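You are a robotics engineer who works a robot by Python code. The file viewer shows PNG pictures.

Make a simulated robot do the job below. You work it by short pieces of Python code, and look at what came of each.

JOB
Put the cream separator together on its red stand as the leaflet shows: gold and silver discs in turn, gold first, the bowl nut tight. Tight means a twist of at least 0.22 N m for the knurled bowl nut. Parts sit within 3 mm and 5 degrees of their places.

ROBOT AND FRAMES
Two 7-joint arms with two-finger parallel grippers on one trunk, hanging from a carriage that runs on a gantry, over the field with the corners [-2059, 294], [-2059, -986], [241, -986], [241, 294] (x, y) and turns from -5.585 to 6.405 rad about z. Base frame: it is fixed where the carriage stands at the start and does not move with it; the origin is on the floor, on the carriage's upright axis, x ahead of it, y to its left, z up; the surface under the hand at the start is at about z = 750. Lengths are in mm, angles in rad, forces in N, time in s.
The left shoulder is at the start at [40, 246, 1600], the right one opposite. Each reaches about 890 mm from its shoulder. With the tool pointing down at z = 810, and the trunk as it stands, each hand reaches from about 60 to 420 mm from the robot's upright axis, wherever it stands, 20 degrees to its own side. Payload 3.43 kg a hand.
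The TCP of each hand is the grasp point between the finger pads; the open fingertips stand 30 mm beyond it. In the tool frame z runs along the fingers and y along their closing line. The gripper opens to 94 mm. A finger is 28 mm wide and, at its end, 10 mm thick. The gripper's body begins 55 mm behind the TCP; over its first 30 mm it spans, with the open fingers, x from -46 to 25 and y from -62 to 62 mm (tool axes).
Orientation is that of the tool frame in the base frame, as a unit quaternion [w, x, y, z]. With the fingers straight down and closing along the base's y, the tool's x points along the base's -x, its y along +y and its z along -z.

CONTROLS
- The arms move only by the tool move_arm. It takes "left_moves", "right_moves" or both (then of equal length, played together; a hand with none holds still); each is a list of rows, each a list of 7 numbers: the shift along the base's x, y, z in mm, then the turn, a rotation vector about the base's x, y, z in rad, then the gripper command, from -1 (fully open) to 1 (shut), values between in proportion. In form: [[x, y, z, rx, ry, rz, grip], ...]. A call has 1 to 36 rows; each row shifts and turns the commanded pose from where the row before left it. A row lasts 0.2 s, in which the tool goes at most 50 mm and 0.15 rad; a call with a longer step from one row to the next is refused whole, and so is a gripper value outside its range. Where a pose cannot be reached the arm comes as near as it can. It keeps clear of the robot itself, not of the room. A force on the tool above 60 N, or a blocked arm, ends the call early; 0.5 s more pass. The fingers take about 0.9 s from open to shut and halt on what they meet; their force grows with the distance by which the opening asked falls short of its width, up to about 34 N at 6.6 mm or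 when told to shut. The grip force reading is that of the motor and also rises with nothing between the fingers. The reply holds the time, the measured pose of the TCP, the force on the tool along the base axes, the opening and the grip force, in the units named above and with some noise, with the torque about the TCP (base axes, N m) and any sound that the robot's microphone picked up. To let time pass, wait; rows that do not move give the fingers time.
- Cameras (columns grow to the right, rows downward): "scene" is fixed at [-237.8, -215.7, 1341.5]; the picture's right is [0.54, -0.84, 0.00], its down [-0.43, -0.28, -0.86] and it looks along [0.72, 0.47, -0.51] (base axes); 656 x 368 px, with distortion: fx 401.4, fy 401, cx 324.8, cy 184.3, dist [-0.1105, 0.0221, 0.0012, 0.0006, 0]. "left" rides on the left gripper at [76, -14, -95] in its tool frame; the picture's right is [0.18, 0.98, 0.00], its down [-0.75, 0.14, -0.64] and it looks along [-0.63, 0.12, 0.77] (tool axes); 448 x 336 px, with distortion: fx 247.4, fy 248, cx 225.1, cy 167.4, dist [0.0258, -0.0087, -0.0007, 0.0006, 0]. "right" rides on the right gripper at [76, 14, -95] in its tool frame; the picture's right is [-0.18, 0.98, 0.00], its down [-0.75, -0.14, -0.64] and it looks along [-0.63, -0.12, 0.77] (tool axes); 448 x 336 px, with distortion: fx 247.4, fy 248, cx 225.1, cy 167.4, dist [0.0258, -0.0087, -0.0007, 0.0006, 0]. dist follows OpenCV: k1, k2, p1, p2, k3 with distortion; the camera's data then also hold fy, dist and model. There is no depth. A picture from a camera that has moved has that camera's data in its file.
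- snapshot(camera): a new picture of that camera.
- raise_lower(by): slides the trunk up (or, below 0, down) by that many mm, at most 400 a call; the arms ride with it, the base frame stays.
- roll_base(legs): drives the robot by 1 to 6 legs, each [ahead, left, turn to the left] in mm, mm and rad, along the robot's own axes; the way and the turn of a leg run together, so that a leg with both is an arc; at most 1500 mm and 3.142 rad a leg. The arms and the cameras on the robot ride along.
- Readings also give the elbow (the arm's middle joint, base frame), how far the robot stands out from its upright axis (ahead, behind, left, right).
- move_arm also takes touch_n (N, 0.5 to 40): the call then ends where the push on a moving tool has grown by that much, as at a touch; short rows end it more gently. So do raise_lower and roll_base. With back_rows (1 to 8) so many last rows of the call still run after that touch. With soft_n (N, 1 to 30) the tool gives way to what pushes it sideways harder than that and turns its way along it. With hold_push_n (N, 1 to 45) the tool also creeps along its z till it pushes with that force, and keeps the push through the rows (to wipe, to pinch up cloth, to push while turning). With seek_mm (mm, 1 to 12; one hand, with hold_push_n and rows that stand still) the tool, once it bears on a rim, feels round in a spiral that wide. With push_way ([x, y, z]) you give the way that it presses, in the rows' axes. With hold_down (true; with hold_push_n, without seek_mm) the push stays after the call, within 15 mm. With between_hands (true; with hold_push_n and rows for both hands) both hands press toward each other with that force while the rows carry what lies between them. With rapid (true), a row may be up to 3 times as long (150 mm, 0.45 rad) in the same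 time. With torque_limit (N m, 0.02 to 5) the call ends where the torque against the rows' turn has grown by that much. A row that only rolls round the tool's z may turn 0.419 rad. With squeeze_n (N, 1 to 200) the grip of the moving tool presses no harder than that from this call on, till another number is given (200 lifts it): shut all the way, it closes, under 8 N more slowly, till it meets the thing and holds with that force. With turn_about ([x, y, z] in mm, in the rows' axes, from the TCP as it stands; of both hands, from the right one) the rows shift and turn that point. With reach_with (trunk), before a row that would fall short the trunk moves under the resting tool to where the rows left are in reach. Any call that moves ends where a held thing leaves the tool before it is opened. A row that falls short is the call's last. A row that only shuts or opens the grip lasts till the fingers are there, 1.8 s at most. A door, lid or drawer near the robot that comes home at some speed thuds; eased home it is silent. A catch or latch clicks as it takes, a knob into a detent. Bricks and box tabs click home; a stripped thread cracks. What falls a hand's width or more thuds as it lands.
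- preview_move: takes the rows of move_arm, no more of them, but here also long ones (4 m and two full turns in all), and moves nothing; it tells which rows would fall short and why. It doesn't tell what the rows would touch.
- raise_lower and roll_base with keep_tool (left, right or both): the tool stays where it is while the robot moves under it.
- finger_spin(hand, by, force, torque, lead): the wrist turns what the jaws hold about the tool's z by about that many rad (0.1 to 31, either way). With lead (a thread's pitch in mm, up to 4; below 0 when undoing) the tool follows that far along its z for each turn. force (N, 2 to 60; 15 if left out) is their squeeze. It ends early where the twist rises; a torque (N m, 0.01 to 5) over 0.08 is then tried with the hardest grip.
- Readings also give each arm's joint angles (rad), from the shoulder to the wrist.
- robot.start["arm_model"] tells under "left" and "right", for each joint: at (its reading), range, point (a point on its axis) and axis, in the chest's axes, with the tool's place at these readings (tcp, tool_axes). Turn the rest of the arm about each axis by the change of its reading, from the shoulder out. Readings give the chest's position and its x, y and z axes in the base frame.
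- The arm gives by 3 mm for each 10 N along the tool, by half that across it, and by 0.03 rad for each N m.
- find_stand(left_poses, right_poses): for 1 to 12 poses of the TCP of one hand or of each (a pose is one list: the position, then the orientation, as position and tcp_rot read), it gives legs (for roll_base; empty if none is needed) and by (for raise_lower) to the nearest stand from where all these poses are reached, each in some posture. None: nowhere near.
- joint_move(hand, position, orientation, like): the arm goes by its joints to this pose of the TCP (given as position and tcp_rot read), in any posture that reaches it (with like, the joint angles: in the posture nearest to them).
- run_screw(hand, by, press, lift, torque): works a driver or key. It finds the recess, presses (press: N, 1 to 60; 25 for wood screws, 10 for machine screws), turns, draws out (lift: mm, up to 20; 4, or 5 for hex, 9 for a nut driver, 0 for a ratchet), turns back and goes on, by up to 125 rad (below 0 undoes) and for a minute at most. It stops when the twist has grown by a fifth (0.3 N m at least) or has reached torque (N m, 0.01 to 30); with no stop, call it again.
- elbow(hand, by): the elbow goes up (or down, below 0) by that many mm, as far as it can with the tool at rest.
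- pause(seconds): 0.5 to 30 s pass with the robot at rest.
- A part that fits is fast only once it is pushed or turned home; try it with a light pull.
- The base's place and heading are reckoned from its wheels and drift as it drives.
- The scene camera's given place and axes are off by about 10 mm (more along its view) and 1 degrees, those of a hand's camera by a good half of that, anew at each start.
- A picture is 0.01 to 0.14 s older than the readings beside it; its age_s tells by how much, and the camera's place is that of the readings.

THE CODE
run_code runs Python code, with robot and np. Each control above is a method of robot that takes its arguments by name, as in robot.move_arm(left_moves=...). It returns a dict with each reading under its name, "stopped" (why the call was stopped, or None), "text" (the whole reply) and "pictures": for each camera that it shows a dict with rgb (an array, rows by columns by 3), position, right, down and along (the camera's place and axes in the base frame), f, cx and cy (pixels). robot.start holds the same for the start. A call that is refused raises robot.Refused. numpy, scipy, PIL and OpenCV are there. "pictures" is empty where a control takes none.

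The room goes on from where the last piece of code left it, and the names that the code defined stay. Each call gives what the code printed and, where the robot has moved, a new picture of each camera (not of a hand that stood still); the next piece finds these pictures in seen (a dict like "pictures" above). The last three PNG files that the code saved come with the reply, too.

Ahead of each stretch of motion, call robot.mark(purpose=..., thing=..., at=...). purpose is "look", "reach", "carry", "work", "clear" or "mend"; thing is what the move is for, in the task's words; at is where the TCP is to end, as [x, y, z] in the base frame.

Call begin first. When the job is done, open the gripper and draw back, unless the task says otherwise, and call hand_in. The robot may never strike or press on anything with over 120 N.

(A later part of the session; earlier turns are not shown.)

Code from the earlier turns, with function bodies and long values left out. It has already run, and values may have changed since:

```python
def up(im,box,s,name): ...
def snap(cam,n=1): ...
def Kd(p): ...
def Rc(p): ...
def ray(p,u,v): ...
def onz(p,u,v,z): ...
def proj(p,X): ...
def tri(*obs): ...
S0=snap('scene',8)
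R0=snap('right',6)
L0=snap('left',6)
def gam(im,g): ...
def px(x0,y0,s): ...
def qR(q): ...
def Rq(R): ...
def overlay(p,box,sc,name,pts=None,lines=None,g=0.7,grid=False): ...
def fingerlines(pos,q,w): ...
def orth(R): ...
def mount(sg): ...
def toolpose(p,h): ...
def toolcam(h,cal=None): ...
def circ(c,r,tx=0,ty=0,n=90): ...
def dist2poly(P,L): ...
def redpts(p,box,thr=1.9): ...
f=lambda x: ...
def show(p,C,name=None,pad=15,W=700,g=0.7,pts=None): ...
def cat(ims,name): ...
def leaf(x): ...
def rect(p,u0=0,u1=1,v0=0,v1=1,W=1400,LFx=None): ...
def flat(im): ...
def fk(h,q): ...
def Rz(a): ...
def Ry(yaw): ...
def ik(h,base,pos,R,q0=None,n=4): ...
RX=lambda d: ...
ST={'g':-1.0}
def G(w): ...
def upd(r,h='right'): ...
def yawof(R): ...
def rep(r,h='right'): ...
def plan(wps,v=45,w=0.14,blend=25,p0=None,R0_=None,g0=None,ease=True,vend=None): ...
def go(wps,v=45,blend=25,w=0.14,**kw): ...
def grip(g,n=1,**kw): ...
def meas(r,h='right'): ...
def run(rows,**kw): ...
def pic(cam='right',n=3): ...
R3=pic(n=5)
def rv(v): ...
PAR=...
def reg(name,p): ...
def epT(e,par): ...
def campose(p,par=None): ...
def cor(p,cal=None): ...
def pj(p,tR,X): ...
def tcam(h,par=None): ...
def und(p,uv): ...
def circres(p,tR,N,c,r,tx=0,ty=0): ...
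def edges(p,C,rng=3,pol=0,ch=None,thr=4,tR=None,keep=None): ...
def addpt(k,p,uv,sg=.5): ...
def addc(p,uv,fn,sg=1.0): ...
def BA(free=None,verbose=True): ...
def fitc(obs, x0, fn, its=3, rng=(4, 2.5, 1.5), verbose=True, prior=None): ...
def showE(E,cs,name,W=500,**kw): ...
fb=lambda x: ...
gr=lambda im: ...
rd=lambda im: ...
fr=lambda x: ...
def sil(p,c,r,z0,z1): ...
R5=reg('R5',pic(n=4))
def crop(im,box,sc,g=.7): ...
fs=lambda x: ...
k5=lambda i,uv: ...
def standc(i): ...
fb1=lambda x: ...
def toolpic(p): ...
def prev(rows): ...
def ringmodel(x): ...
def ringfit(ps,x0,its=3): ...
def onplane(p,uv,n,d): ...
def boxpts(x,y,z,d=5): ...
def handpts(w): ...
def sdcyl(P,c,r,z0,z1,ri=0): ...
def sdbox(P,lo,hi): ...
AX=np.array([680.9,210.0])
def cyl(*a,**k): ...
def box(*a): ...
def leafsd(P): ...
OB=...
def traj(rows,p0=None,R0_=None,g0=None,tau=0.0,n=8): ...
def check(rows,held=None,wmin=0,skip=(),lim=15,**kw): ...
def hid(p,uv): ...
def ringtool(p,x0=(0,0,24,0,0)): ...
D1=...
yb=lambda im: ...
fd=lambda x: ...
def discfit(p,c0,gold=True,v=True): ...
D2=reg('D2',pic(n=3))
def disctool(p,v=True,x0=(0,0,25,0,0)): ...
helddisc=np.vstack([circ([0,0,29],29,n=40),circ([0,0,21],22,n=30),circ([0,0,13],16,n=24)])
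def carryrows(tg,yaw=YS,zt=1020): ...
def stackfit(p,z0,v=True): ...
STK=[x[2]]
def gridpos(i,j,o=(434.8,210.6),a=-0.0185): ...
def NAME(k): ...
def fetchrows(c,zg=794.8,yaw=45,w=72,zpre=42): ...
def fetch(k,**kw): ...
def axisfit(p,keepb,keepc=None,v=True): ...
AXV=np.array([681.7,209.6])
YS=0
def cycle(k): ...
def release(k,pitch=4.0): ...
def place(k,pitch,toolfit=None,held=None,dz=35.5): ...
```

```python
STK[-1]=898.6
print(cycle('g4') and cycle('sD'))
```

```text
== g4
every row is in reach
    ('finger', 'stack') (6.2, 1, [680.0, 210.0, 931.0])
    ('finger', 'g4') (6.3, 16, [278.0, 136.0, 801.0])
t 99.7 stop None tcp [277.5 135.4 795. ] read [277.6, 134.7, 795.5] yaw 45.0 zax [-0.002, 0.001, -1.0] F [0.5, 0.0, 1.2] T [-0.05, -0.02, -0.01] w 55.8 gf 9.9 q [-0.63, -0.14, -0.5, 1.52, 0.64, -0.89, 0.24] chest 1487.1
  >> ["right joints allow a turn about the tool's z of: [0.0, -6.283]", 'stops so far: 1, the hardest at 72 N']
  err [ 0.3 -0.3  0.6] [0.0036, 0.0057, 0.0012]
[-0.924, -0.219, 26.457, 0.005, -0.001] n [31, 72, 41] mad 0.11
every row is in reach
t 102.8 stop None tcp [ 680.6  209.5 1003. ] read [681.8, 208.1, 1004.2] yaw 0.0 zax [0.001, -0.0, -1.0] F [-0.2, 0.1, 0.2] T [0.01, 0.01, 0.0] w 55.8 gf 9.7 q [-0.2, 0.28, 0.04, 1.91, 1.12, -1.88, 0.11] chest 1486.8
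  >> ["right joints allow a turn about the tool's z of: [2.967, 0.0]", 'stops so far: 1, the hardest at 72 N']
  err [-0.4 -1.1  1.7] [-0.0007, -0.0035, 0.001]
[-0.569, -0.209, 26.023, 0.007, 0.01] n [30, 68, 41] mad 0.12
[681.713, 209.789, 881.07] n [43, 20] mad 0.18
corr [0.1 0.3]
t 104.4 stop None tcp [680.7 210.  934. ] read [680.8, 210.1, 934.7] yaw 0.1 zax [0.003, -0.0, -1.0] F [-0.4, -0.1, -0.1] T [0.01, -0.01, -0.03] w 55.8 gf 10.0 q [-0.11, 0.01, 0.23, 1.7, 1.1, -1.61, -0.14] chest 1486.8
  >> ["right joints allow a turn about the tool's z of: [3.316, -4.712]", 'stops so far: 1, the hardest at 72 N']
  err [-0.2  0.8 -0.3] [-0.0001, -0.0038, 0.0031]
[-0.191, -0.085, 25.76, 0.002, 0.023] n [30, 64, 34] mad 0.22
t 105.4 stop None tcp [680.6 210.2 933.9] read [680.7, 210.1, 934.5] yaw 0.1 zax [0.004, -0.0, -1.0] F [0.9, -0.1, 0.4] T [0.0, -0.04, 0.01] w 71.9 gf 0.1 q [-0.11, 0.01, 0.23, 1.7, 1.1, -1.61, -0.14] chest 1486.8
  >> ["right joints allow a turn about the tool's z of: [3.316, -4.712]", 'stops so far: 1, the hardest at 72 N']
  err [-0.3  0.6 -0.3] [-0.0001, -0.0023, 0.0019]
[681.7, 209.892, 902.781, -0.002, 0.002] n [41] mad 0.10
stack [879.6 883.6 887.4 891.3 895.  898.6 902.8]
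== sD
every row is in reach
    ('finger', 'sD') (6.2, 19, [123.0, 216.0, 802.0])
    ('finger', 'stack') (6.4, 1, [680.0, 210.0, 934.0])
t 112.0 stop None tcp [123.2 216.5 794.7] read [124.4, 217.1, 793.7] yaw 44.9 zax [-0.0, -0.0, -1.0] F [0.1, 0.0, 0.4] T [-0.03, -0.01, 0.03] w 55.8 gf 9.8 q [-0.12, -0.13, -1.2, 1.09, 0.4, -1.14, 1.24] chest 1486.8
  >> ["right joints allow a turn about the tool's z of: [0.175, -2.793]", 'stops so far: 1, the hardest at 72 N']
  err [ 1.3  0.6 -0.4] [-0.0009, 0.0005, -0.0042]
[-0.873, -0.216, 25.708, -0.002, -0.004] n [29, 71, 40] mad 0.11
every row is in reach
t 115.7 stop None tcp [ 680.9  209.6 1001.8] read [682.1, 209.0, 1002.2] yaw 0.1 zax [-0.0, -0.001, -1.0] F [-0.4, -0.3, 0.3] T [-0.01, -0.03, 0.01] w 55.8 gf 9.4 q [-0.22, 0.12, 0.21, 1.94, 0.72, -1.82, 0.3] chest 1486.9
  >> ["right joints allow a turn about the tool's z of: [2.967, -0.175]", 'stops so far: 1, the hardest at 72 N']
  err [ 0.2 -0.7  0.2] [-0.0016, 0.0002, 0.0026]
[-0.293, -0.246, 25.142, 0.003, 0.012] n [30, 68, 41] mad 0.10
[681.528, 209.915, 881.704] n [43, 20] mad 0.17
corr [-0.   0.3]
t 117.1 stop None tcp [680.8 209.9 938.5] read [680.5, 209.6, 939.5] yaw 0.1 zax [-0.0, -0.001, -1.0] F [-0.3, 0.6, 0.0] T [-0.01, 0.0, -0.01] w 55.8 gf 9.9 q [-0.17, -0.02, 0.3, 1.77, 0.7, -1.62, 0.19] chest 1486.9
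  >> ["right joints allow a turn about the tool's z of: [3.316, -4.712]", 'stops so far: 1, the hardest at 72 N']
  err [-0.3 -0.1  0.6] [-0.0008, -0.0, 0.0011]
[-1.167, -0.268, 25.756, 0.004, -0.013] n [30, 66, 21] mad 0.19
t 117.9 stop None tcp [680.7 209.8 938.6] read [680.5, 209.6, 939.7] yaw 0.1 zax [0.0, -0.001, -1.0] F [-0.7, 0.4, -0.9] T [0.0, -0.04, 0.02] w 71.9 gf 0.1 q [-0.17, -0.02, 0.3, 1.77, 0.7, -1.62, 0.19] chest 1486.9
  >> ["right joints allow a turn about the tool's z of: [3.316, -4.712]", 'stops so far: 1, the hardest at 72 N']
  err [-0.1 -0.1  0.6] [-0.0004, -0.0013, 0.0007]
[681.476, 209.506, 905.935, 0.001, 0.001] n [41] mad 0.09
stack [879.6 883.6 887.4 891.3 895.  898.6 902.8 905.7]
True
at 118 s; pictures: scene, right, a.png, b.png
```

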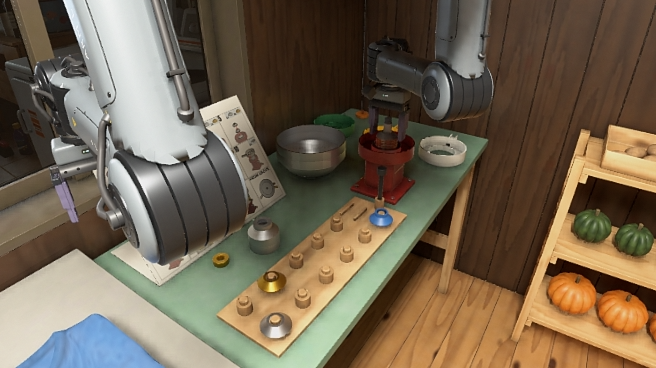

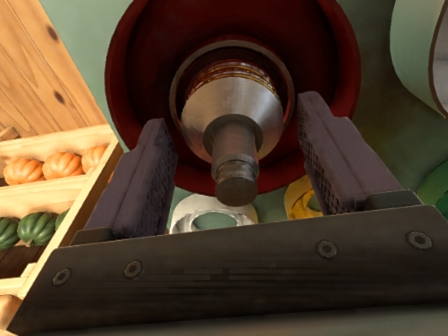

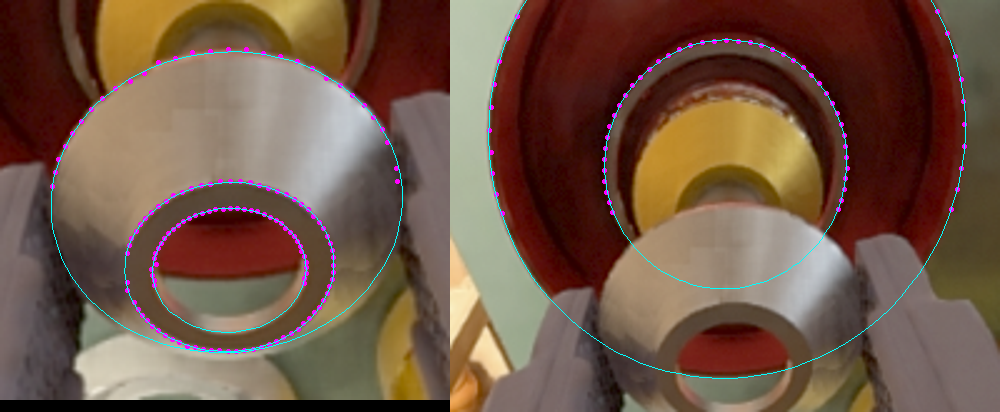

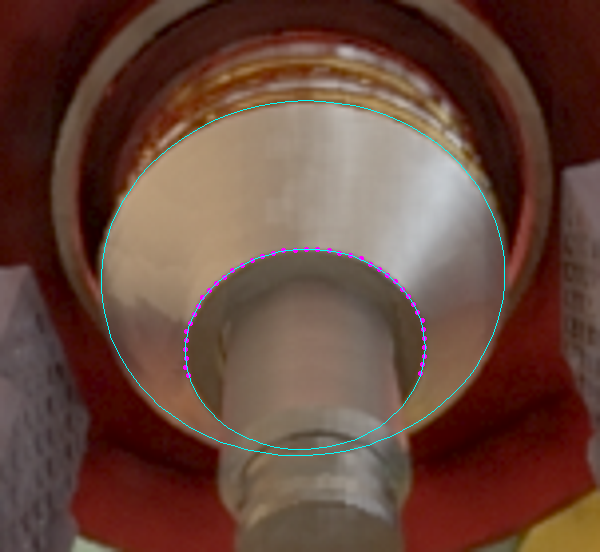

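```python
STK[-1]=906.3; KEEP={}
def cycle(k):
    OB['stack']=cyl(AX,29.5,880,STK[-1]+1); OB['stack2']=cyl(AX,22,880,STK[-1]+9)
    print('==',k)
    ok=bool(fetch(k)); KEEP[k]=ST['last']
    return ok and place(k,3.8)
print(cycle('g5') and cycle('sE'))
cat([crop(KEEP[k]['rgb'],(0,0,448,240),1.8) for k in KEEP],'c.png')
```

```text
== g5
every row is in reach
    ('finger', 'g5') (6.1, 17, [201.0, 215.0, 803.0])
    ('finger', 'stack') (6.5, 1, [681.0, 210.0, 939.0])
t 123.2 stop None tcp [200.6 214.7 795. ] read [200.9, 213.5, 795.8] yaw 45.0 zax [-0.001, 0.0, -1.0] F [0.1, 0.7, -0.2] T [0.0, 0.0, 0.0] w 55.9 gf 9.7 q [-0.25, -0.05, -0.97, 1.27, 0.55, -1.11, 0.86] chest 1486.9
  >> ["right joints allow a turn about the tool's z of: [0.349, -6.283]", 'stops so far: 1, the hardest at 72 N']
  err [-0.7 -0.8  0.6] [0.0006, 0.0019, -0.0005]
[-1.151, -0.192, 25.676, 0.004, 0.005] n [30, 72, 40] mad 0.12
every row is in reach
t 126.5 stop None tcp [ 680.6  209.9 1001.7] read [681.9, 209.3, 1002.2] yaw 0.0 zax [-0.002, 0.002, -1.0] F [0.0, 0.5, -0.6] T [0.0, -0.03, 0.01] w 55.9 gf 10.4 q [-0.2, 0.24, 0.08, 1.91, 1.04, -1.87, 0.13] chest 1486.6
  >> ["right joints allow a turn about the tool's z of: [2.967, 0.0]", 'stops so far: 1, the hardest at 72 N']
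  err [0.1 0.5 0.2] [0.0051, 0.0042, 0.0006]
[-0.755, -0.182, 25.154, 0.005, 0.014] n [28, 68, 39] mad 0.13
[681.166, 209.177, 881.467] n [42, 20] mad 0.18
corr [-0.2 -0.3]
t 127.7 stop None tcp [680.6 209.7 941.8] read [680.8, 209.2, 942.4] yaw 0.0 zax [-0.002, 0.003, -1.0] F [0.1, -1.0, -0.9] T [0.0, 0.0, 0.0] w 55.9 gf 9.8 q [-0.13, 0.03, 0.23, 1.73, 1.03, -1.64, -0.06] chest 1486.6
  >> ["right joints allow a turn about the tool's z of: [3.316, -4.712]", 'stops so far: 1, the hardest at 72 N']
  err [0.7 0.3 0.1] [0.0021, 0.001, 0.0005]
[-0.574, -0.18, 24.754, 0.008, 0.014] n [28, 64, 38] mad 0.26
t 128.8 stop None tcp [680.8 209.7 941.9] read [681.1, 209.1, 942.8] yaw 0.0 zax [-0.002, 0.003, -1.0] F [0.6, -0.3, -0.5] T [0.02, 0.0, 0.03] w 71.6 gf 0.1 q [-0.13, 0.03, 0.22, 1.74, 1.03, -1.64, -0.06] chest 1486.6
  >> ["right joints allow a turn about the tool's z of: [3.316, -4.712]", 'stops so far: 1, the hardest at 72 N']
  err [0.7 0.1 0.3] [0.0012, -0.0006, 0.0002]
[682.106, 209.436, 910.67, -0.0, 0.002] n [39] mad 0.08
stack [879.6 883.6 887.4 891.3 895.  898.6 902.8 906.3 911.2]
== sE
every row is in reach
    ('finger', 'sE') (6.2, 19, [122.0, 138.0, 803.0])
    ('finger', 'stack') (6.4, 1, [681.0, 210.0, 942.0])
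t 134.5 stop None tcp [121.7 138.6 794.6] read [123.0, 138.5, 794.5] yaw 45.1 zax [-0.0, 0.0, -1.0] F [0.0, 0.2, 0.1] T [0.0, 0.0, 0.0] w 55.5 gf 9.7 q [-0.35, -0.12, -1.15, 1.16, 0.72, -1.0, 0.89] chest 1487.0
  >> ["right joints allow a turn about the tool's z of: [0.0, -4.189]", 'stops so far: 1, the hardest at 72 N']
  err [ 1.1  0.8 -0.6] [0.0002, 0.0006, 0.0045]
[-0.125, -0.237, 26.003, -0.002, -0.002] n [31, 72, 42] mad 0.17
every row is in reach
t 138.1 stop None tcp [ 682.   209.7 1002.2] read [682.9, 208.9, 1002.6] yaw 0.0 zax [-0.002, 0.001, -1.0] F [-0.4, 0.6, -0.2] T [0.02, -0.04, 0.03] w 55.5 gf 10.3 q [-0.19, 0.28, 0.04, 1.89, 1.13, -1.88, 0.09] chest 1486.9
  >> ["right joints allow a turn about the tool's z of: [2.967, 0.0]", 'stops so far: 1, the hardest at 72 N']
  err [ 1.5 -0.4  0.6] [0.0021, 0.0045, 0.0008]
[0.419, -0.228, 25.365, 0.002, 0.013] n [29, 70, 42] mad 0.13
[681.708, 209.285, 882.747] n [43, 20] mad 0.25
corr [-0.1 -0.1]
t 139.6 stop None tcp [681.7 209.6 946.3] read [681.6, 209.5, 945.6] yaw 0.0 zax [-0.002, 0.001, -1.0] F [0.3, -0.2, -0.7] T [0.05, 0.0, 0.02] w 55.5 gf 10.1 q [-0.13, 0.06, 0.18, 1.73, 1.13, -1.67, -0.11] chest 1486.9
  >> ["right joints allow a turn about the tool's z of: [3.316, -4.712]", 'stops so far: 1, the hardest at 72 N']
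  err [-0.8 -0.1 -1.2] [0.001, -0.0006, 0.0005]
[-0.395, -0.341, 26.035, 0.006, -0.011] n [31, 65, 29] mad 0.19
t 140.3 stop None tcp [681.5 209.6 946.1] read [681.3, 209.8, 945.5] yaw 0.0 zax [0.0, -0.001, -1.0] F [0.7, 1.5, -0.4] T [-0.02, 0.01, 0.0] w 71.4 gf 0.0 q [-0.13, 0.08, 0.17, 1.73, 1.13, -1.67, -0.1] chest 1486.9
  >> ["right joints allow a turn about the tool's z of: [3.316, -4.712]", 'stops so far: 1, the hardest at 72 N']
  err [-0.6  0.1 -0.8] [-0.0069, -0.0043, -0.0001]
[681.657, 209.616, 915.047, 0.001, 0.002] n [41] mad 0.10
stack [879.6 883.6 887.4 891.3 895.  898.6 902.8 906.3 911.2 915. ]
True
at 140 s; pictures: scene, right, a.png, b.png, c.png
```

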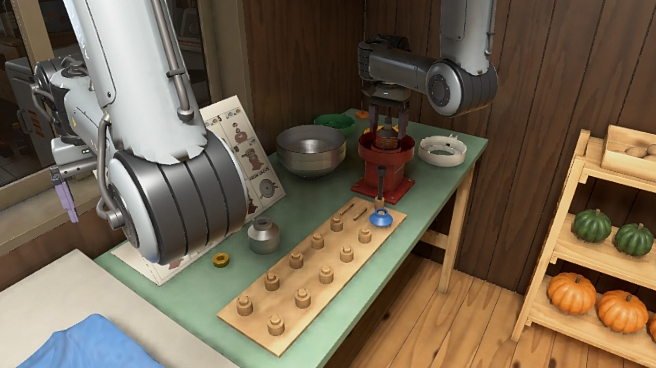

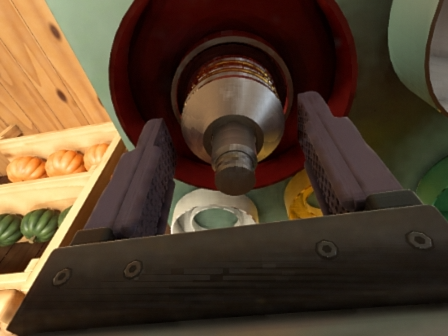

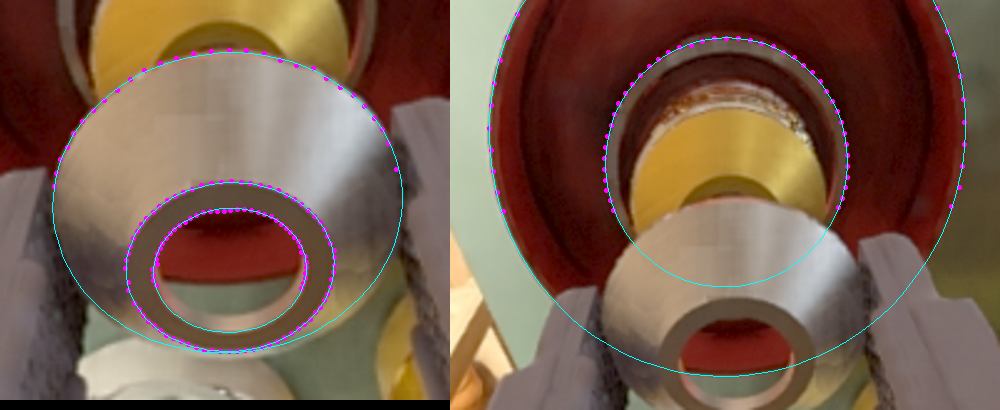

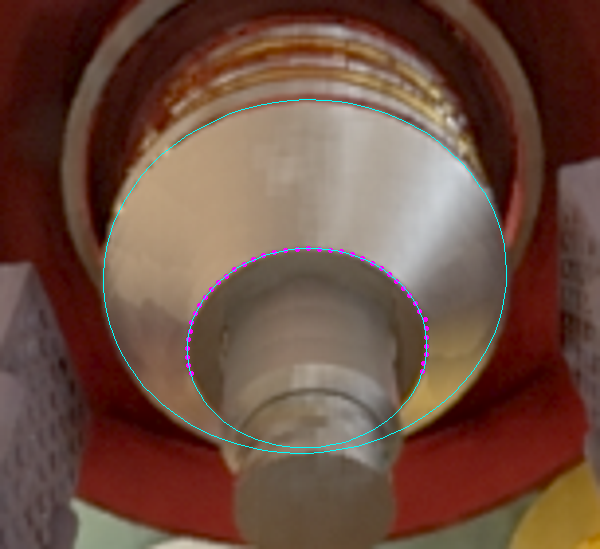

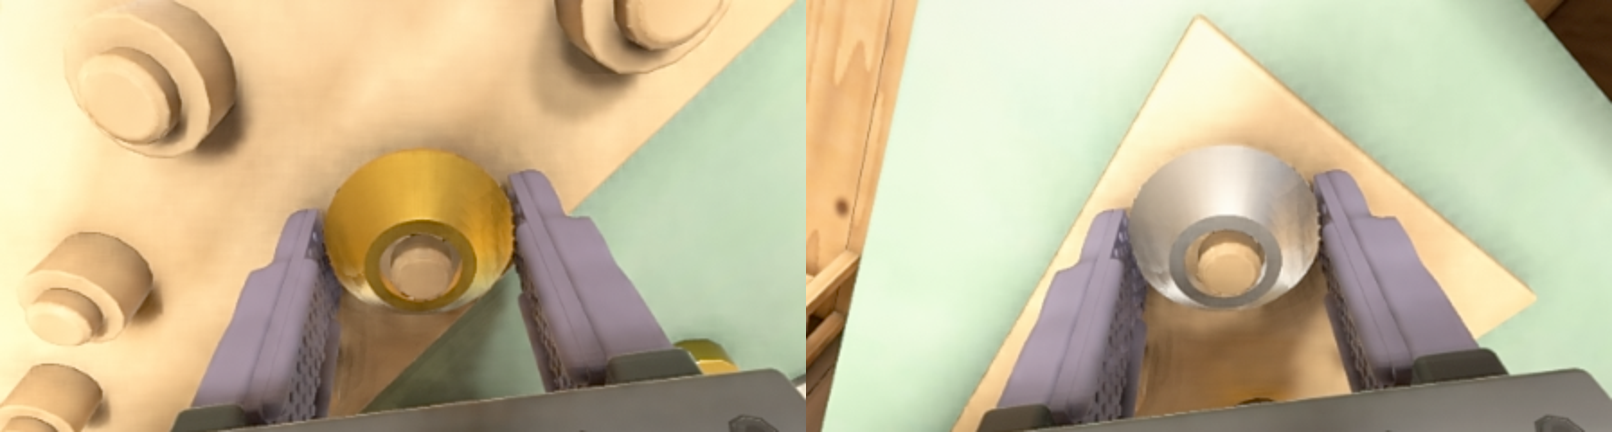

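```python
bl=lambda im:100*np.log((im[...,2]+10)/(im[...,0]+10))
fbl=lambda x:[((x[0],x[1],x[2]),x[3]),((x[0],x[1],x[4]),x[5]),((x[0],x[1],x[4]),x[6]),((x[0],x[1],x[7]),x[5])]
xq,E=fitc([(D1,0,dict(pol=-1,ch=bl,keep=lambda i,uv:uv[1]<150 and (uv[1]<110 or uv[0]>90))),(D2,0,dict(pol=-1,ch=bl,keep=lambda i,uv:uv[1]<180)),(R0,0,dict(pol=-1,ch=bl)),(D1,1,{}),(D2,1,{}),(D1,2,{}),(D2,2,{})],[511.3,131.2,770,29,792,16,12,784],fbl,rng=(3,2,1.5),prior=[3,3,3,2,3,2,2,.1])
showE(E,fbl(xq),'a.png',W=500,pad=6)
c=PAR['plug'][:2]
B=[circ([*c,875],11),circ([*c,858],11),circ([*c,780],5),circ([*c,780],12),circ([*c,756],12)]
cat([show(p,B,W=480,pad=8) for p in(S0,R0,L0,R5)],'b.png')
```

```text
[513.184, 130.631, 767.233, 29.195, 789.295, 16.234, 11.799, 784.0] n [42, 32, 72, 68, 55, 72, 69] mad 0.20
at 140 s; pictures: a.png, b.png
```

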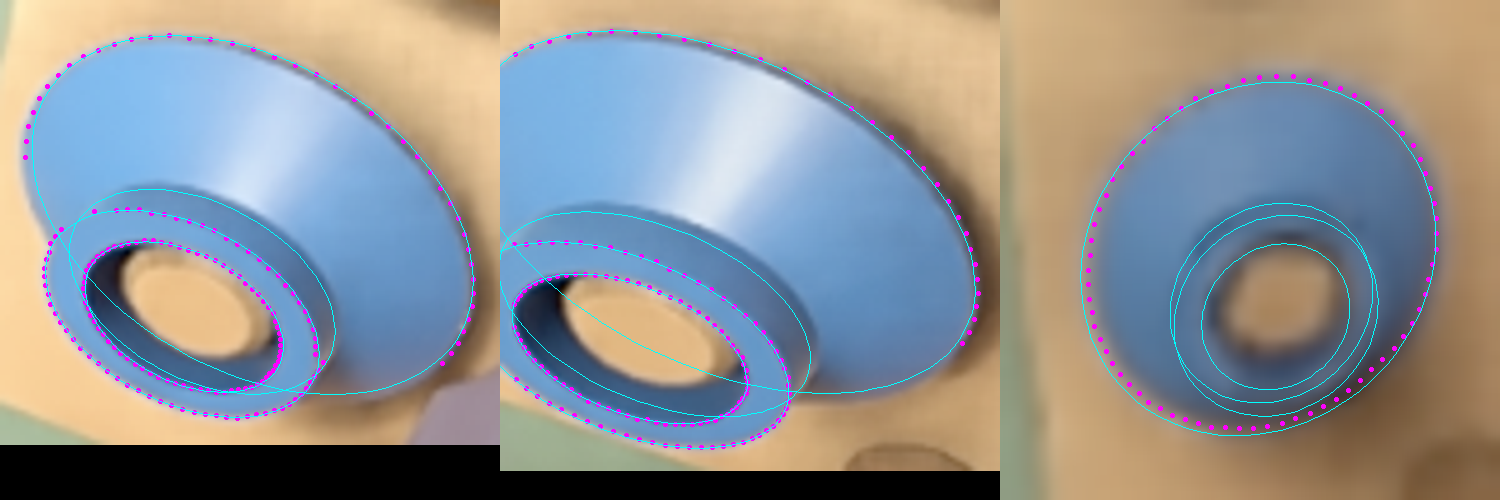

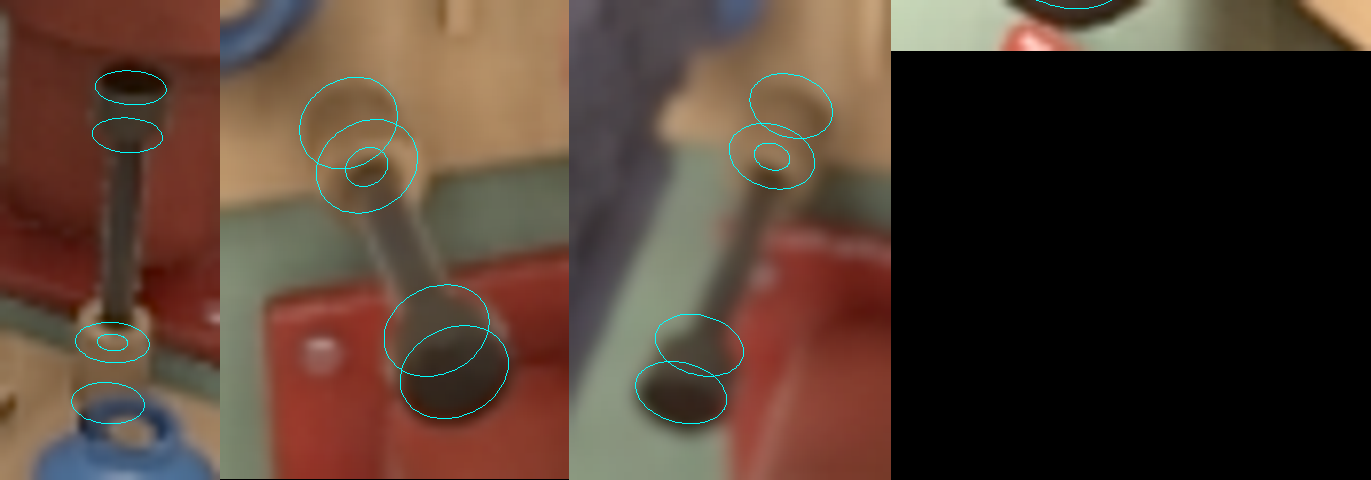

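```python
OB['stack']=cyl(AX,29.5,880,917); OB['stack2']=cyl(AX,22,880,925)
OB['plug']=cyl((565,164.4),12.5,750,877)
def Rl(yaw,t): return Ry(yaw)@rv([0,-np.radians(t),0])
cb=np.array([511.5,131.1,769.9]); Rg=Rl(25,12); tcp=cb-Rg@np.array([0,0,25.])
p=ST['p']
rows=plan([((p[0]-8,p[1],970),Ry(0)),((590,195,975),Rl(6,3)),((495,130,925),Rl(20,10)),(tcp-Rg[:,2]*45,Rg)],blend=25)
rows+=[[*map(float,Rg[:,2]*45*f),0,0,0,G(72)] for f in(.4,.35,.25)]
prev(rows); check(rows,lim=20,skip=('board',))
```

```text
every row is in reach
    ('finger', 'stack') (6.1, 1, [681.0, 210.0, 948.0])
    ('finger', 'blue') (6.4, 15, [507.0, 129.0, 795.0])
    ('finger', 'rail2') (8.3, 12, [507.0, 129.0, 794.0])
    ('finger', 'table') (12.1, 12, [507.0, 129.0, 794.0])
    ('finger', 'stack2') (13.1, 2, [672.0, 209.0, 958.0])
    ('finger', 'bluepeg') (18.9, 15, [507.0, 129.0, 795.0])
at 140 s; pictures: scene
```

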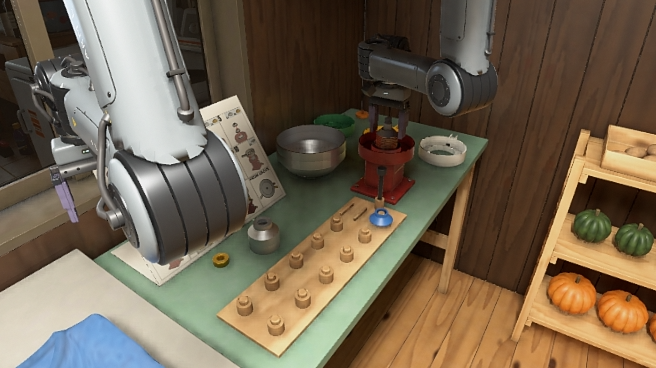

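```python
robot.mark(purpose='reach',thing='blue top disc',at=list(map(float,tcp)))
r=run(rows+[[0,0,0,0,0,0,1.0]],squeeze_n=12); OB.pop('blue')
def bluetool(p,v=True,x0=(0,0,25,0,.209)):
    T=toolpic(p)
    def fn(x):
        nn=rv([x[3],x[4],0])[:,2]; return [(x[:3],29.0,x[3],x[4]),(x[:3]-22*nn,16.1,x[3],x[4]),(x[:3]-22*nn,11.8,x[3],x[4])]
    cy_=pj(T,campose(T),fn(np.array(x0,float))[0][0])[0][1]
    x,E=fitc([(T,0,dict(thr=3,keep=lambda i,uv:uv[1]<cy_)),(T,1,dict(thr=2)),(T,2,dict(thr=3))],x0,fn,rng=(4,2.5,1.5),verbose=v,prior=[4,1,4,.05,.1]); return x,E,fn
B1=reg('B1',pic()); xt,E,fn=bluetool(B1); showE(E,fn(xt),'a.png',W=700,pad=25); ST['xt']=xt
```

```text
t 145.5 stop None tcp [506.7 128.9 794.5] read [506.2, 129.2, 795.3] yaw 25.0 zax [0.189, 0.086, -0.978] F [-0.7, 0.2, 0.2] T [-0.02, 0.0, -0.03] w 57.4 gf 10.1 q [-0.62, -0.05, -0.03, 1.65, 0.31, -0.85, 0.49] chest 1487.1
  >> ["right joints allow a turn about the tool's z of: [0.175, -6.283]", 'stops so far: 1, the hardest at 72 N']
  err [-0.4  0.1  0.4] [-0.0048, -0.0008, -0.002]
[-0.334, -0.182, 27.199, -0.008, 0.212] n [37, 68, 72] mad 0.13
at 146 s; pictures: scene, right, a.png
```

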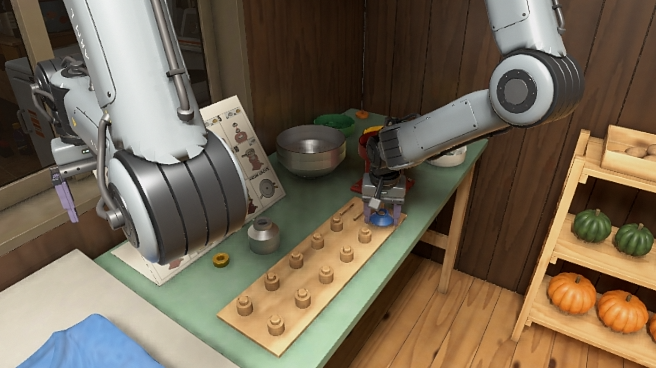

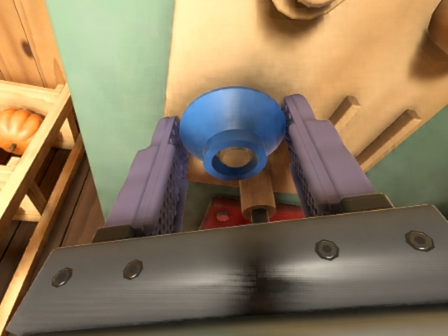

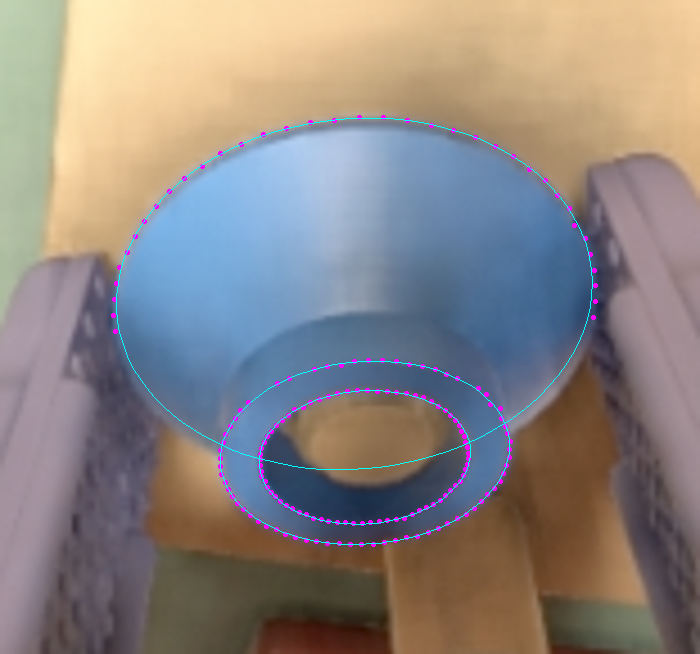

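```python
Mh=rv([xt[3],xt[4],0]); heldblue=np.vstack([circ([0,0,1],29,n=40),circ([0,0,-7],22,n=30),circ([0,0,-22],16,n=24)])@Mh.T+xt[:3]
Rp=Ry(0)@Mh.T; tg=np.array([*AXV,976])-Rp@xt[:3]; p=ST['p']
rows=plan([(p+[-1,0,45],ST['R']),((510,135,945),Rl(18,12.1)),((600,180,1018),Rl(5,12.1)),(tg,Rp)],blend=30)
if prev(rows) and check(rows,held=heldblue,wmin=57,skip=('bluepeg','board'),lim=14)>4:
    robot.mark(purpose='carry',thing='blue top disc',at=[float(tg[0]),float(tg[1]),953.])
    r=run(rows); B2=reg('B2',pic()); x2,E,fn=bluetool(B2,x0=xt)
    xa,E2,fn2=axisfit(B2,lambda i,uv:uv[1]<60,lambda i,uv:uv[1]<88)
    cat([show(toolpic(B2),[circ(*c) for c in fn(x2)],W=500,pts=np.vstack([e[2] for e in E]),g=.6),show(B2,[circ(*c) for c in fn2(xa)],W=800,pts=np.vstack([e[2] for e in E2]),g=.6)],'a.png')
    print('disc',ST['p']+ST['R']@x2[:3],ST['p']+ST['R']@(x2[:3]-14*rv([x2[3],x2[4],0])[:,2]),np.round(ST['R']@rv([x2[3],x2[4],0])[:,2],3).tolist())
```

```text
every row is in reach
    ('held', 'spindle') (11.2, 10, [658.0, 203.0, 1004.0])
    ('finger', 'table') (12.6, 1, [507.0, 129.0, 795.0])
t 147.8 stop None tcp [ 675.2  209.9 1002.6] read [675.2, 209.3, 1003.1] yaw 0.1 zax [0.209, -0.006, -0.978] F [-0.2, 0.7, 0.7] T [0.0, -0.03, -0.02] w 57.4 gf 9.7 q [-0.27, 0.39, -0.14, 1.98, 1.15, -1.7, 0.3] chest 1486.6
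  >> ["right joints allow a turn about the tool's z of: [2.793, -4.712]", 'stops so far: 1, the hardest at 72 N']
  err [-1.5 -0.3  0.1] [0.0047, 0.0032, 0.0017]
[-0.171, -0.184, 27.081, -0.006, 0.216] n [33, 72, 60] mad 0.14
[682.255, 210.041, 881.646] n [26, 21] mad 0.20
disc [681.  209.6 976.1] [681.1 209.6 990.1] [-0.006, -0.0, -1.0]
at 148 s; pictures: scene, right, a.png
```

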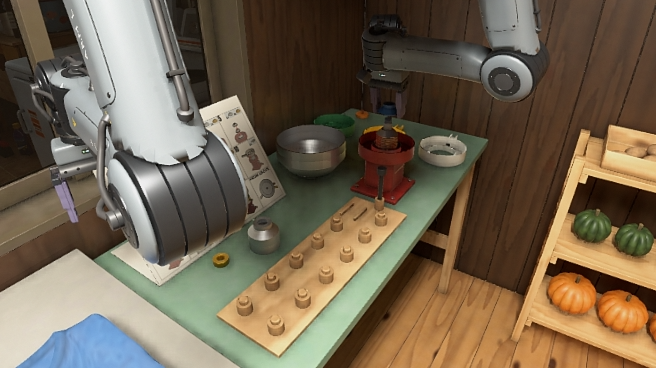

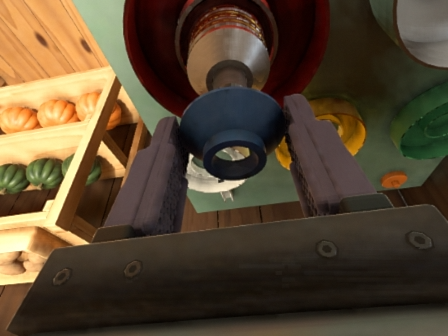

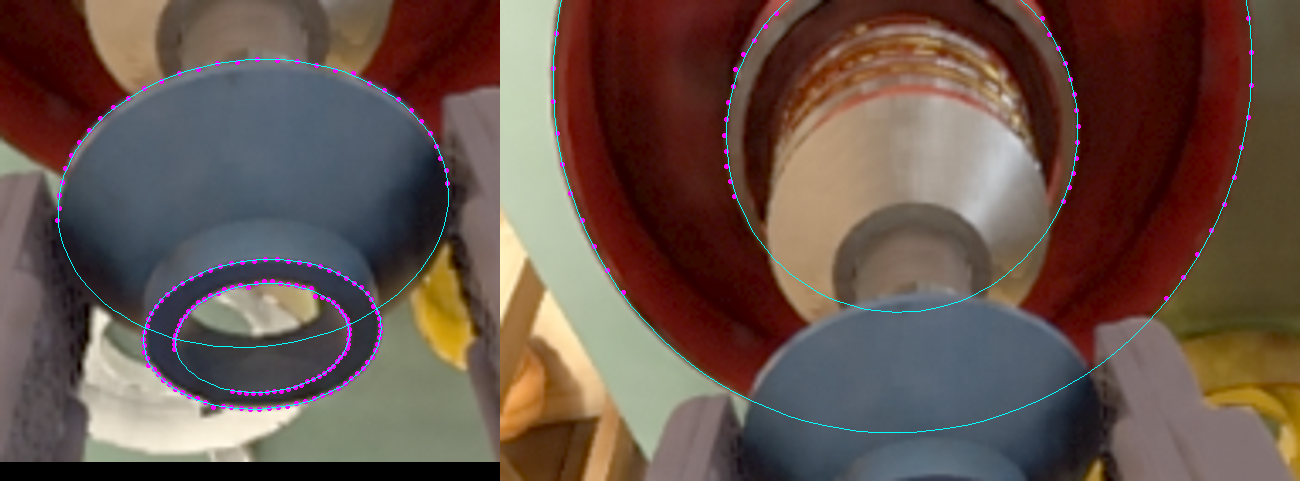

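```python
r=run([[.7,.1,-12,0,0,0,1],[0,0,-12,0,0,0,1],[0,0,-12,0,0,0,1],[0,0,-11,0,0,0,1],[0,0,-5.5,0,0,0,1]])
B3=reg('B3',pic()); x3,E,fn=bluetool(B3,x0=x2)
if abs(x3[2]-x2[2])<3.5 and abs(x3[4]-x2[4])<.1 and not r['stopped']:
    release('blue')
B4=reg('B4',pic(n=4))
fn=lambda x:[(x[:3],29.0),(x[:3]+[0,0,22],16.1)]
cy_=proj(cor(B4),[[681,210,919]])[0][1]
x,E=fitc([(B4,0,dict(keep=lambda i,uv:uv[1]<cy_,pol=-1,ch=bl)),(B4,1,dict(thr=2,keep=lambda i,uv:uv[1]<cy_+25))],[681.6,209.6,919],fn,rng=(4,2.5,1.5),prior=[.7,.7,4]); showE(E,fn(x),'a.png',W=700,pad=30,g=.6)
c=PAR['hood'][:2]
B=[circ([*c,750],36.5),circ([*c,790],36.5),circ([*c,814],21),circ([*c,806],21),circ([*c,814],10)]
cat([show(p,B,W=500,pad=8) for p in(S0,L0)]+[crop(R3['rgb'],(330,0,448,60),4)],'b.png')
```

```text
t 149.3 stop None tcp [676.  210.2 950.1] read [676.2, 210.8, 950.6] yaw 0.1 zax [0.21, -0.005, -0.978] F [0.4, -1.3, 0.0] T [-0.01, 0.01, 0.0] w 57.4 gf 10.2 q [-0.24, 0.1, 0.04, 1.83, 1.07, -1.46, 0.1] chest 1486.6
  >> ["right joints allow a turn about the tool's z of: [3.491, -5.411]", 'stops so far: 1, the hardest at 72 N']
  err [0.2 0.6 0.2] [0.003, -0.0027, 0.0024]
[-0.394, -0.205, 27.491, -0.007, 0.222] n [36, 59, 60] mad 0.19
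t 149.8 stop None tcp [676.  210.3 950.1] read [676.3, 210.7, 950.6] yaw 0.1 zax [0.211, -0.004, -0.978] F [-0.4, 0.3, 0.1] T [-0.01, 0.01, 0.01] w 72.4 gf 0.1 q [-0.24, 0.1, 0.04, 1.83, 1.07, -1.46, 0.1] chest 1486.6
  >> ["right joints allow a turn about the tool's z of: [3.491, -5.411]", 'stops so far: 1, the hardest at 72 N']
  err [0.2 0.3 0.1] [0.0017, -0.0017, 0.0015]
[681.672, 210.032, 917.919] n [36, 32] mad 0.27
at 150 s; pictures: scene, right, a.png, b.png
```

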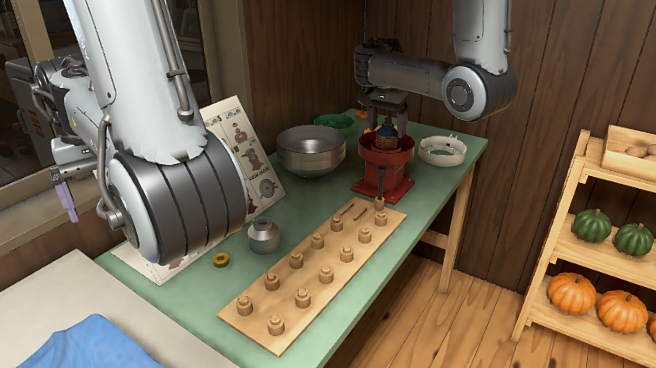

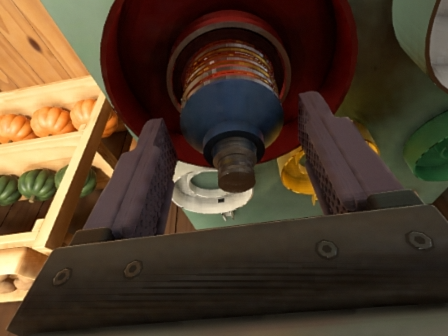

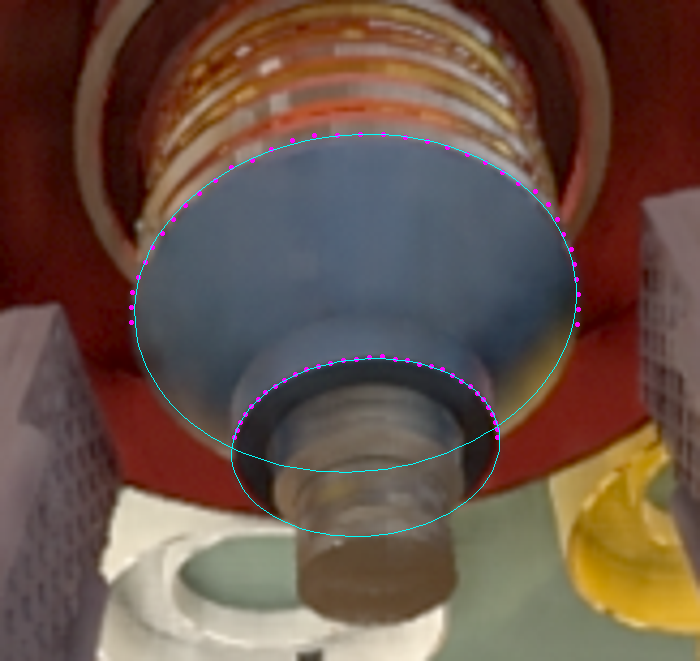

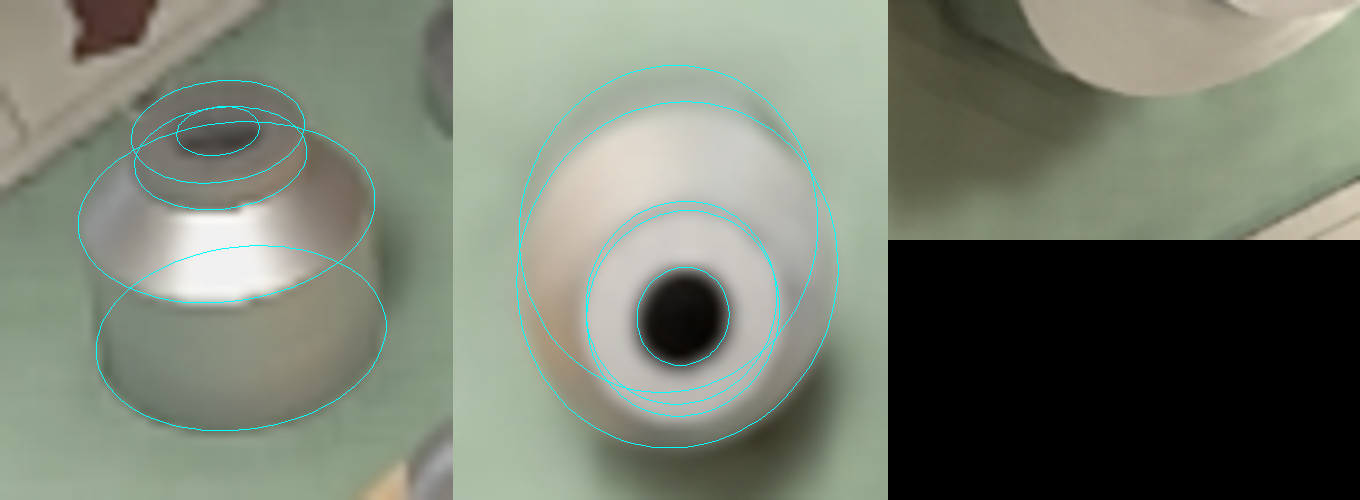

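```python
OB['stack']=cyl(AX,29.5,880,921); OB['stack2']=cyl(AX,22,880,929); OB['stack3']=cyl(AX,16.5,880,941)
OB['hood']=cyl((299,323),36.5,750,792); OB['hood2']=cyl((299,323),27,750,802); OB['hood3']=cyl((299,323),21,750,815)
p=ST['p']
rows=plan([((p[0]-12,p[1],975),Rl(0,11),G(80)),((590,215,985),Rl(8,8),G(90)),((350,305,905),Ry(41)),((299,323,850),Ry(45))],blend=30)
if prev(rows) and check(rows,lim=14)>4:
    robot.mark(purpose='reach',thing='bowl hood',at=[299,323,790])
    r=run(rows); H1=reg('H1',pic(n=4))
    fh=lambda x:[((x[0],x[1],x[2]),x[3]),((x[0],x[1],x[2]),x[4]),((x[0],x[1],x[5]),x[6]),((x[0],x[1],750),x[6])]
    xh,E=fitc([(H1,0,{}),(H1,1,{}),(H1,2,{}),(L0,1,{})],[299,323,814,21,10,790,36.3],fh,rng=(4,2.5,1.5),prior=[5,5,2,2,2,3,2]); showE(E,fh(xh),'a.png',W=750,pad=20)
```

```text
every row is in reach
    ('finger', 'stack') (6.3, 1, [676.0, 210.0, 950.0])
    ('finger', 'stack2') (13.7, 1, [670.0, 210.0, 958.0])
t 152.5 stop None tcp [298.8 322.8 849.7] read [298.6, 322.5, 849.1] yaw 44.9 zax [0.002, -0.001, -1.0] F [-0.3, 0.4, -0.1] T [0.02, 0.01, 0.0] w 90.3 gf 0.0 q [-0.14, -0.13, -0.69, 1.37, 0.75, -1.28, 0.36] chest 1486.6
  >> ["right joints allow a turn about the tool's z of: [0.0, -6.283]", 'stops so far: 1, the hardest at 72 N']
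  err [-0.8 -0.7 -1.1] [-0.0035, -0.0052, -0.0029]
[298.618, 321.548, 816.462, 21.074, 11.267, 792.966, 34.889] n [60, 63, 61, 72] mad 0.16
at 152 s; pictures: scene, right, a.png
```

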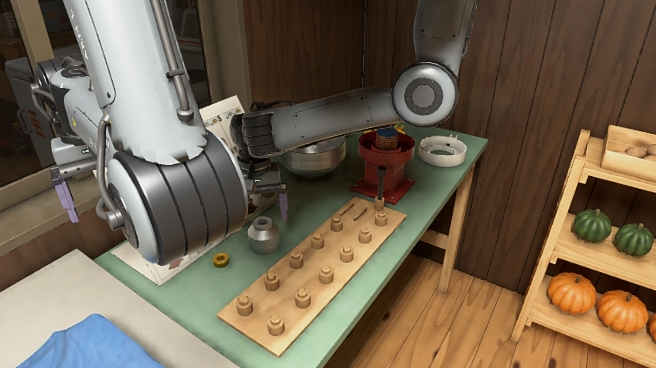

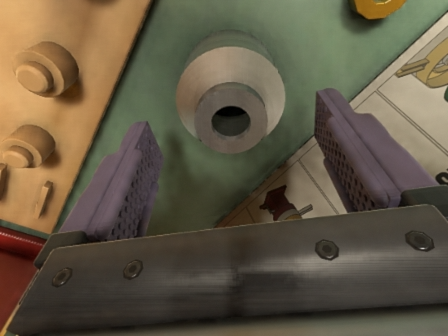

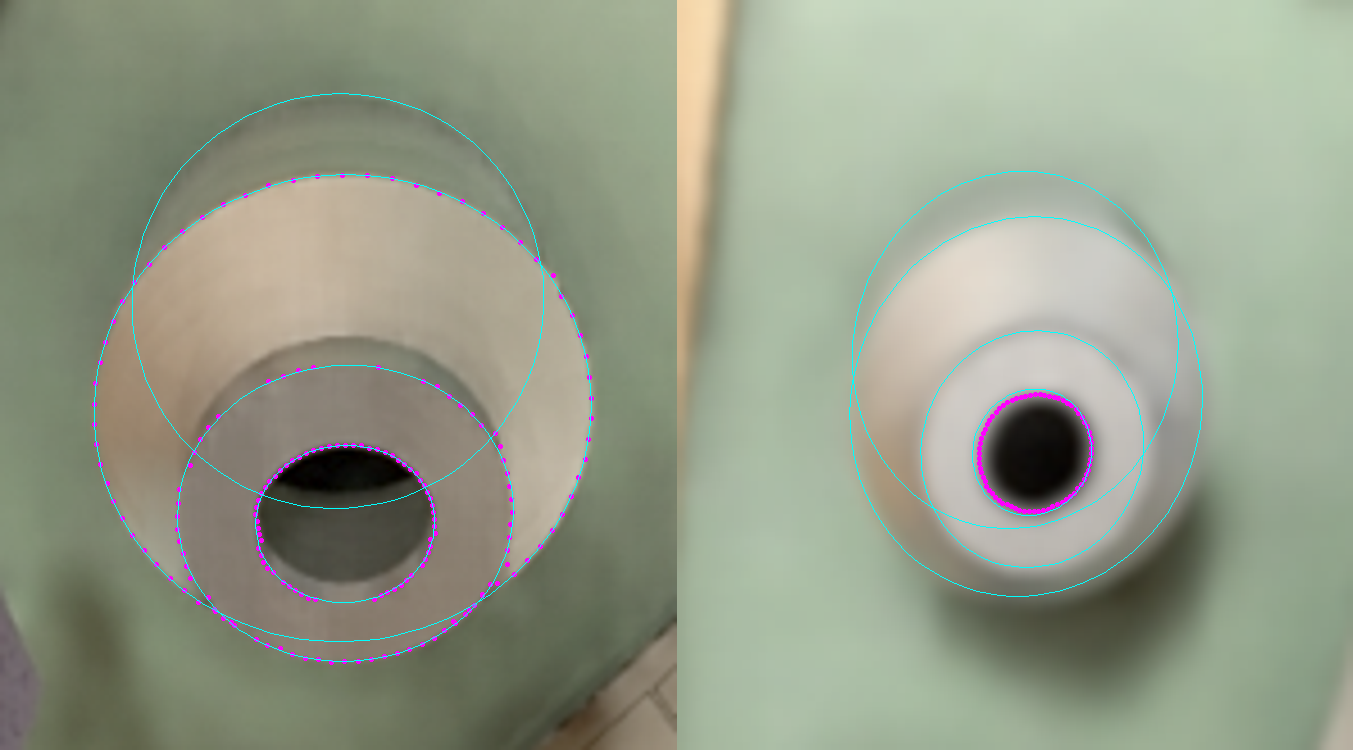

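```python
def chain(*segs,p0=None,R0_=None,g0=None):
    p=ST['p'] if p0 is None else p0;R=ST['R'] if R0_ is None else R0_;g=ST['g'] if g0 is None else g0; out=[]
    for wps,kw in segs:
        rows=plan(wps,p0=p,R0_=R,g0=g,**kw); out.append(rows); p=np.array(wps[-1][0],float); g=rows[-1][6]
        for x in rows: R=rv(x[3:6])@R
    return out
ch_=np.array([298.7,321.7,761.])
for t in(0,7):
    Rg=Rl(45,t); tcp=ch_-Rg@np.array([0,0,30.]); Rp=Rl(0,t); tg=np.array([*AXV,985])-Rp@np.array([0,0,30.])
    A,B,C=chain(([(tcp,Rg)],dict(v=25)),([(tcp+[0,0,45],Rg),((400,295,935),Rl(32,t)),((585,236,1030),Rl(8,t)),(tg,Rp)],dict(blend=30)),([(tg-[0,0,92],Rp)],dict(v=25)))
    print(t,len(A+B+C)); prev(A+B+C)
```

```text
0 22
every row is in reach
7 22
every row is in reach
at 152 s; pictures: scene
```

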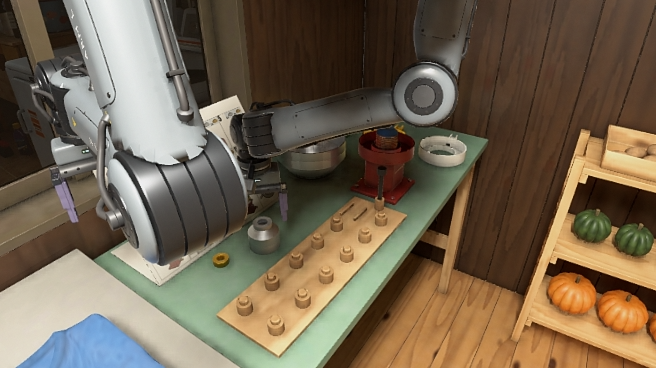

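```python
rows=plan([((298.7,321.7,791),Ry(45),G(84))],v=25); check(rows,lim=10)
r=run(rows+[[0,0,0,0,0,0,1.0]],squeeze_n=25)
for k in('hood','hood2','hood3'): OB.pop(k)
def hoodtool(p,v=True,x0=(0,0,-25,0,0)):
    T=toolpic(p)
    def fn(x):
        nn=rv([x[3],x[4],0])[:,2]; return [(x[:3],21.07,x[3],x[4]),(x[:3],11.27,x[3],x[4]),(x[:3]+23.5*nn,34.9,x[3],x[4]),(x[:3]+66*nn,34.9,x[3],x[4])]
    x,E=fitc([(T,0,dict(thr=2,keep=lambda i,uv:uv[1]<208)),(T,1,dict(thr=3,keep=lambda i,uv:uv[1]<212)),(T,2,dict(thr=3,keep=lambda i,uv:uv[1]<150))],x0,fn,rng=(4,2.5,1.5),verbose=v,prior=[4,1,4,.02,.03]); return x,E,fn
H2=reg('H2',pic()); xt,E,fn=hoodtool(H2); showE(E,fn(xt),'a.png',W=800,pad=25)
```

```text
('finger', 'hood') (4.8, 4, [299.0, 322.0, 795.0])
t 155.9 stop None tcp [298.7 321.8 790.9] read [299.5, 321.8, 791.0] yaw 45.0 zax [0.0, 0.001, -1.0] F [-0.1, 0.0, -0.7] T [0.01, 0.0, 0.04] w 71.7 gf 19.8 q [-0.11, -0.16, -0.6, 1.17, 0.46, -1.12, 0.58] chest 1486.7
  >> ["right joints allow a turn about the tool's z of: [0.0, -6.283]", 'stops so far: 1, the hardest at 72 N']
  err [ 0.1  0.2 -0.4] [0.0029, -0.001, -0.0017]
[-0.178, -0.025, -24.235, 0.001, -0.002] n [41, 51, 31] mad 0.18
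at 156 s; pictures: scene, right, a.png
```

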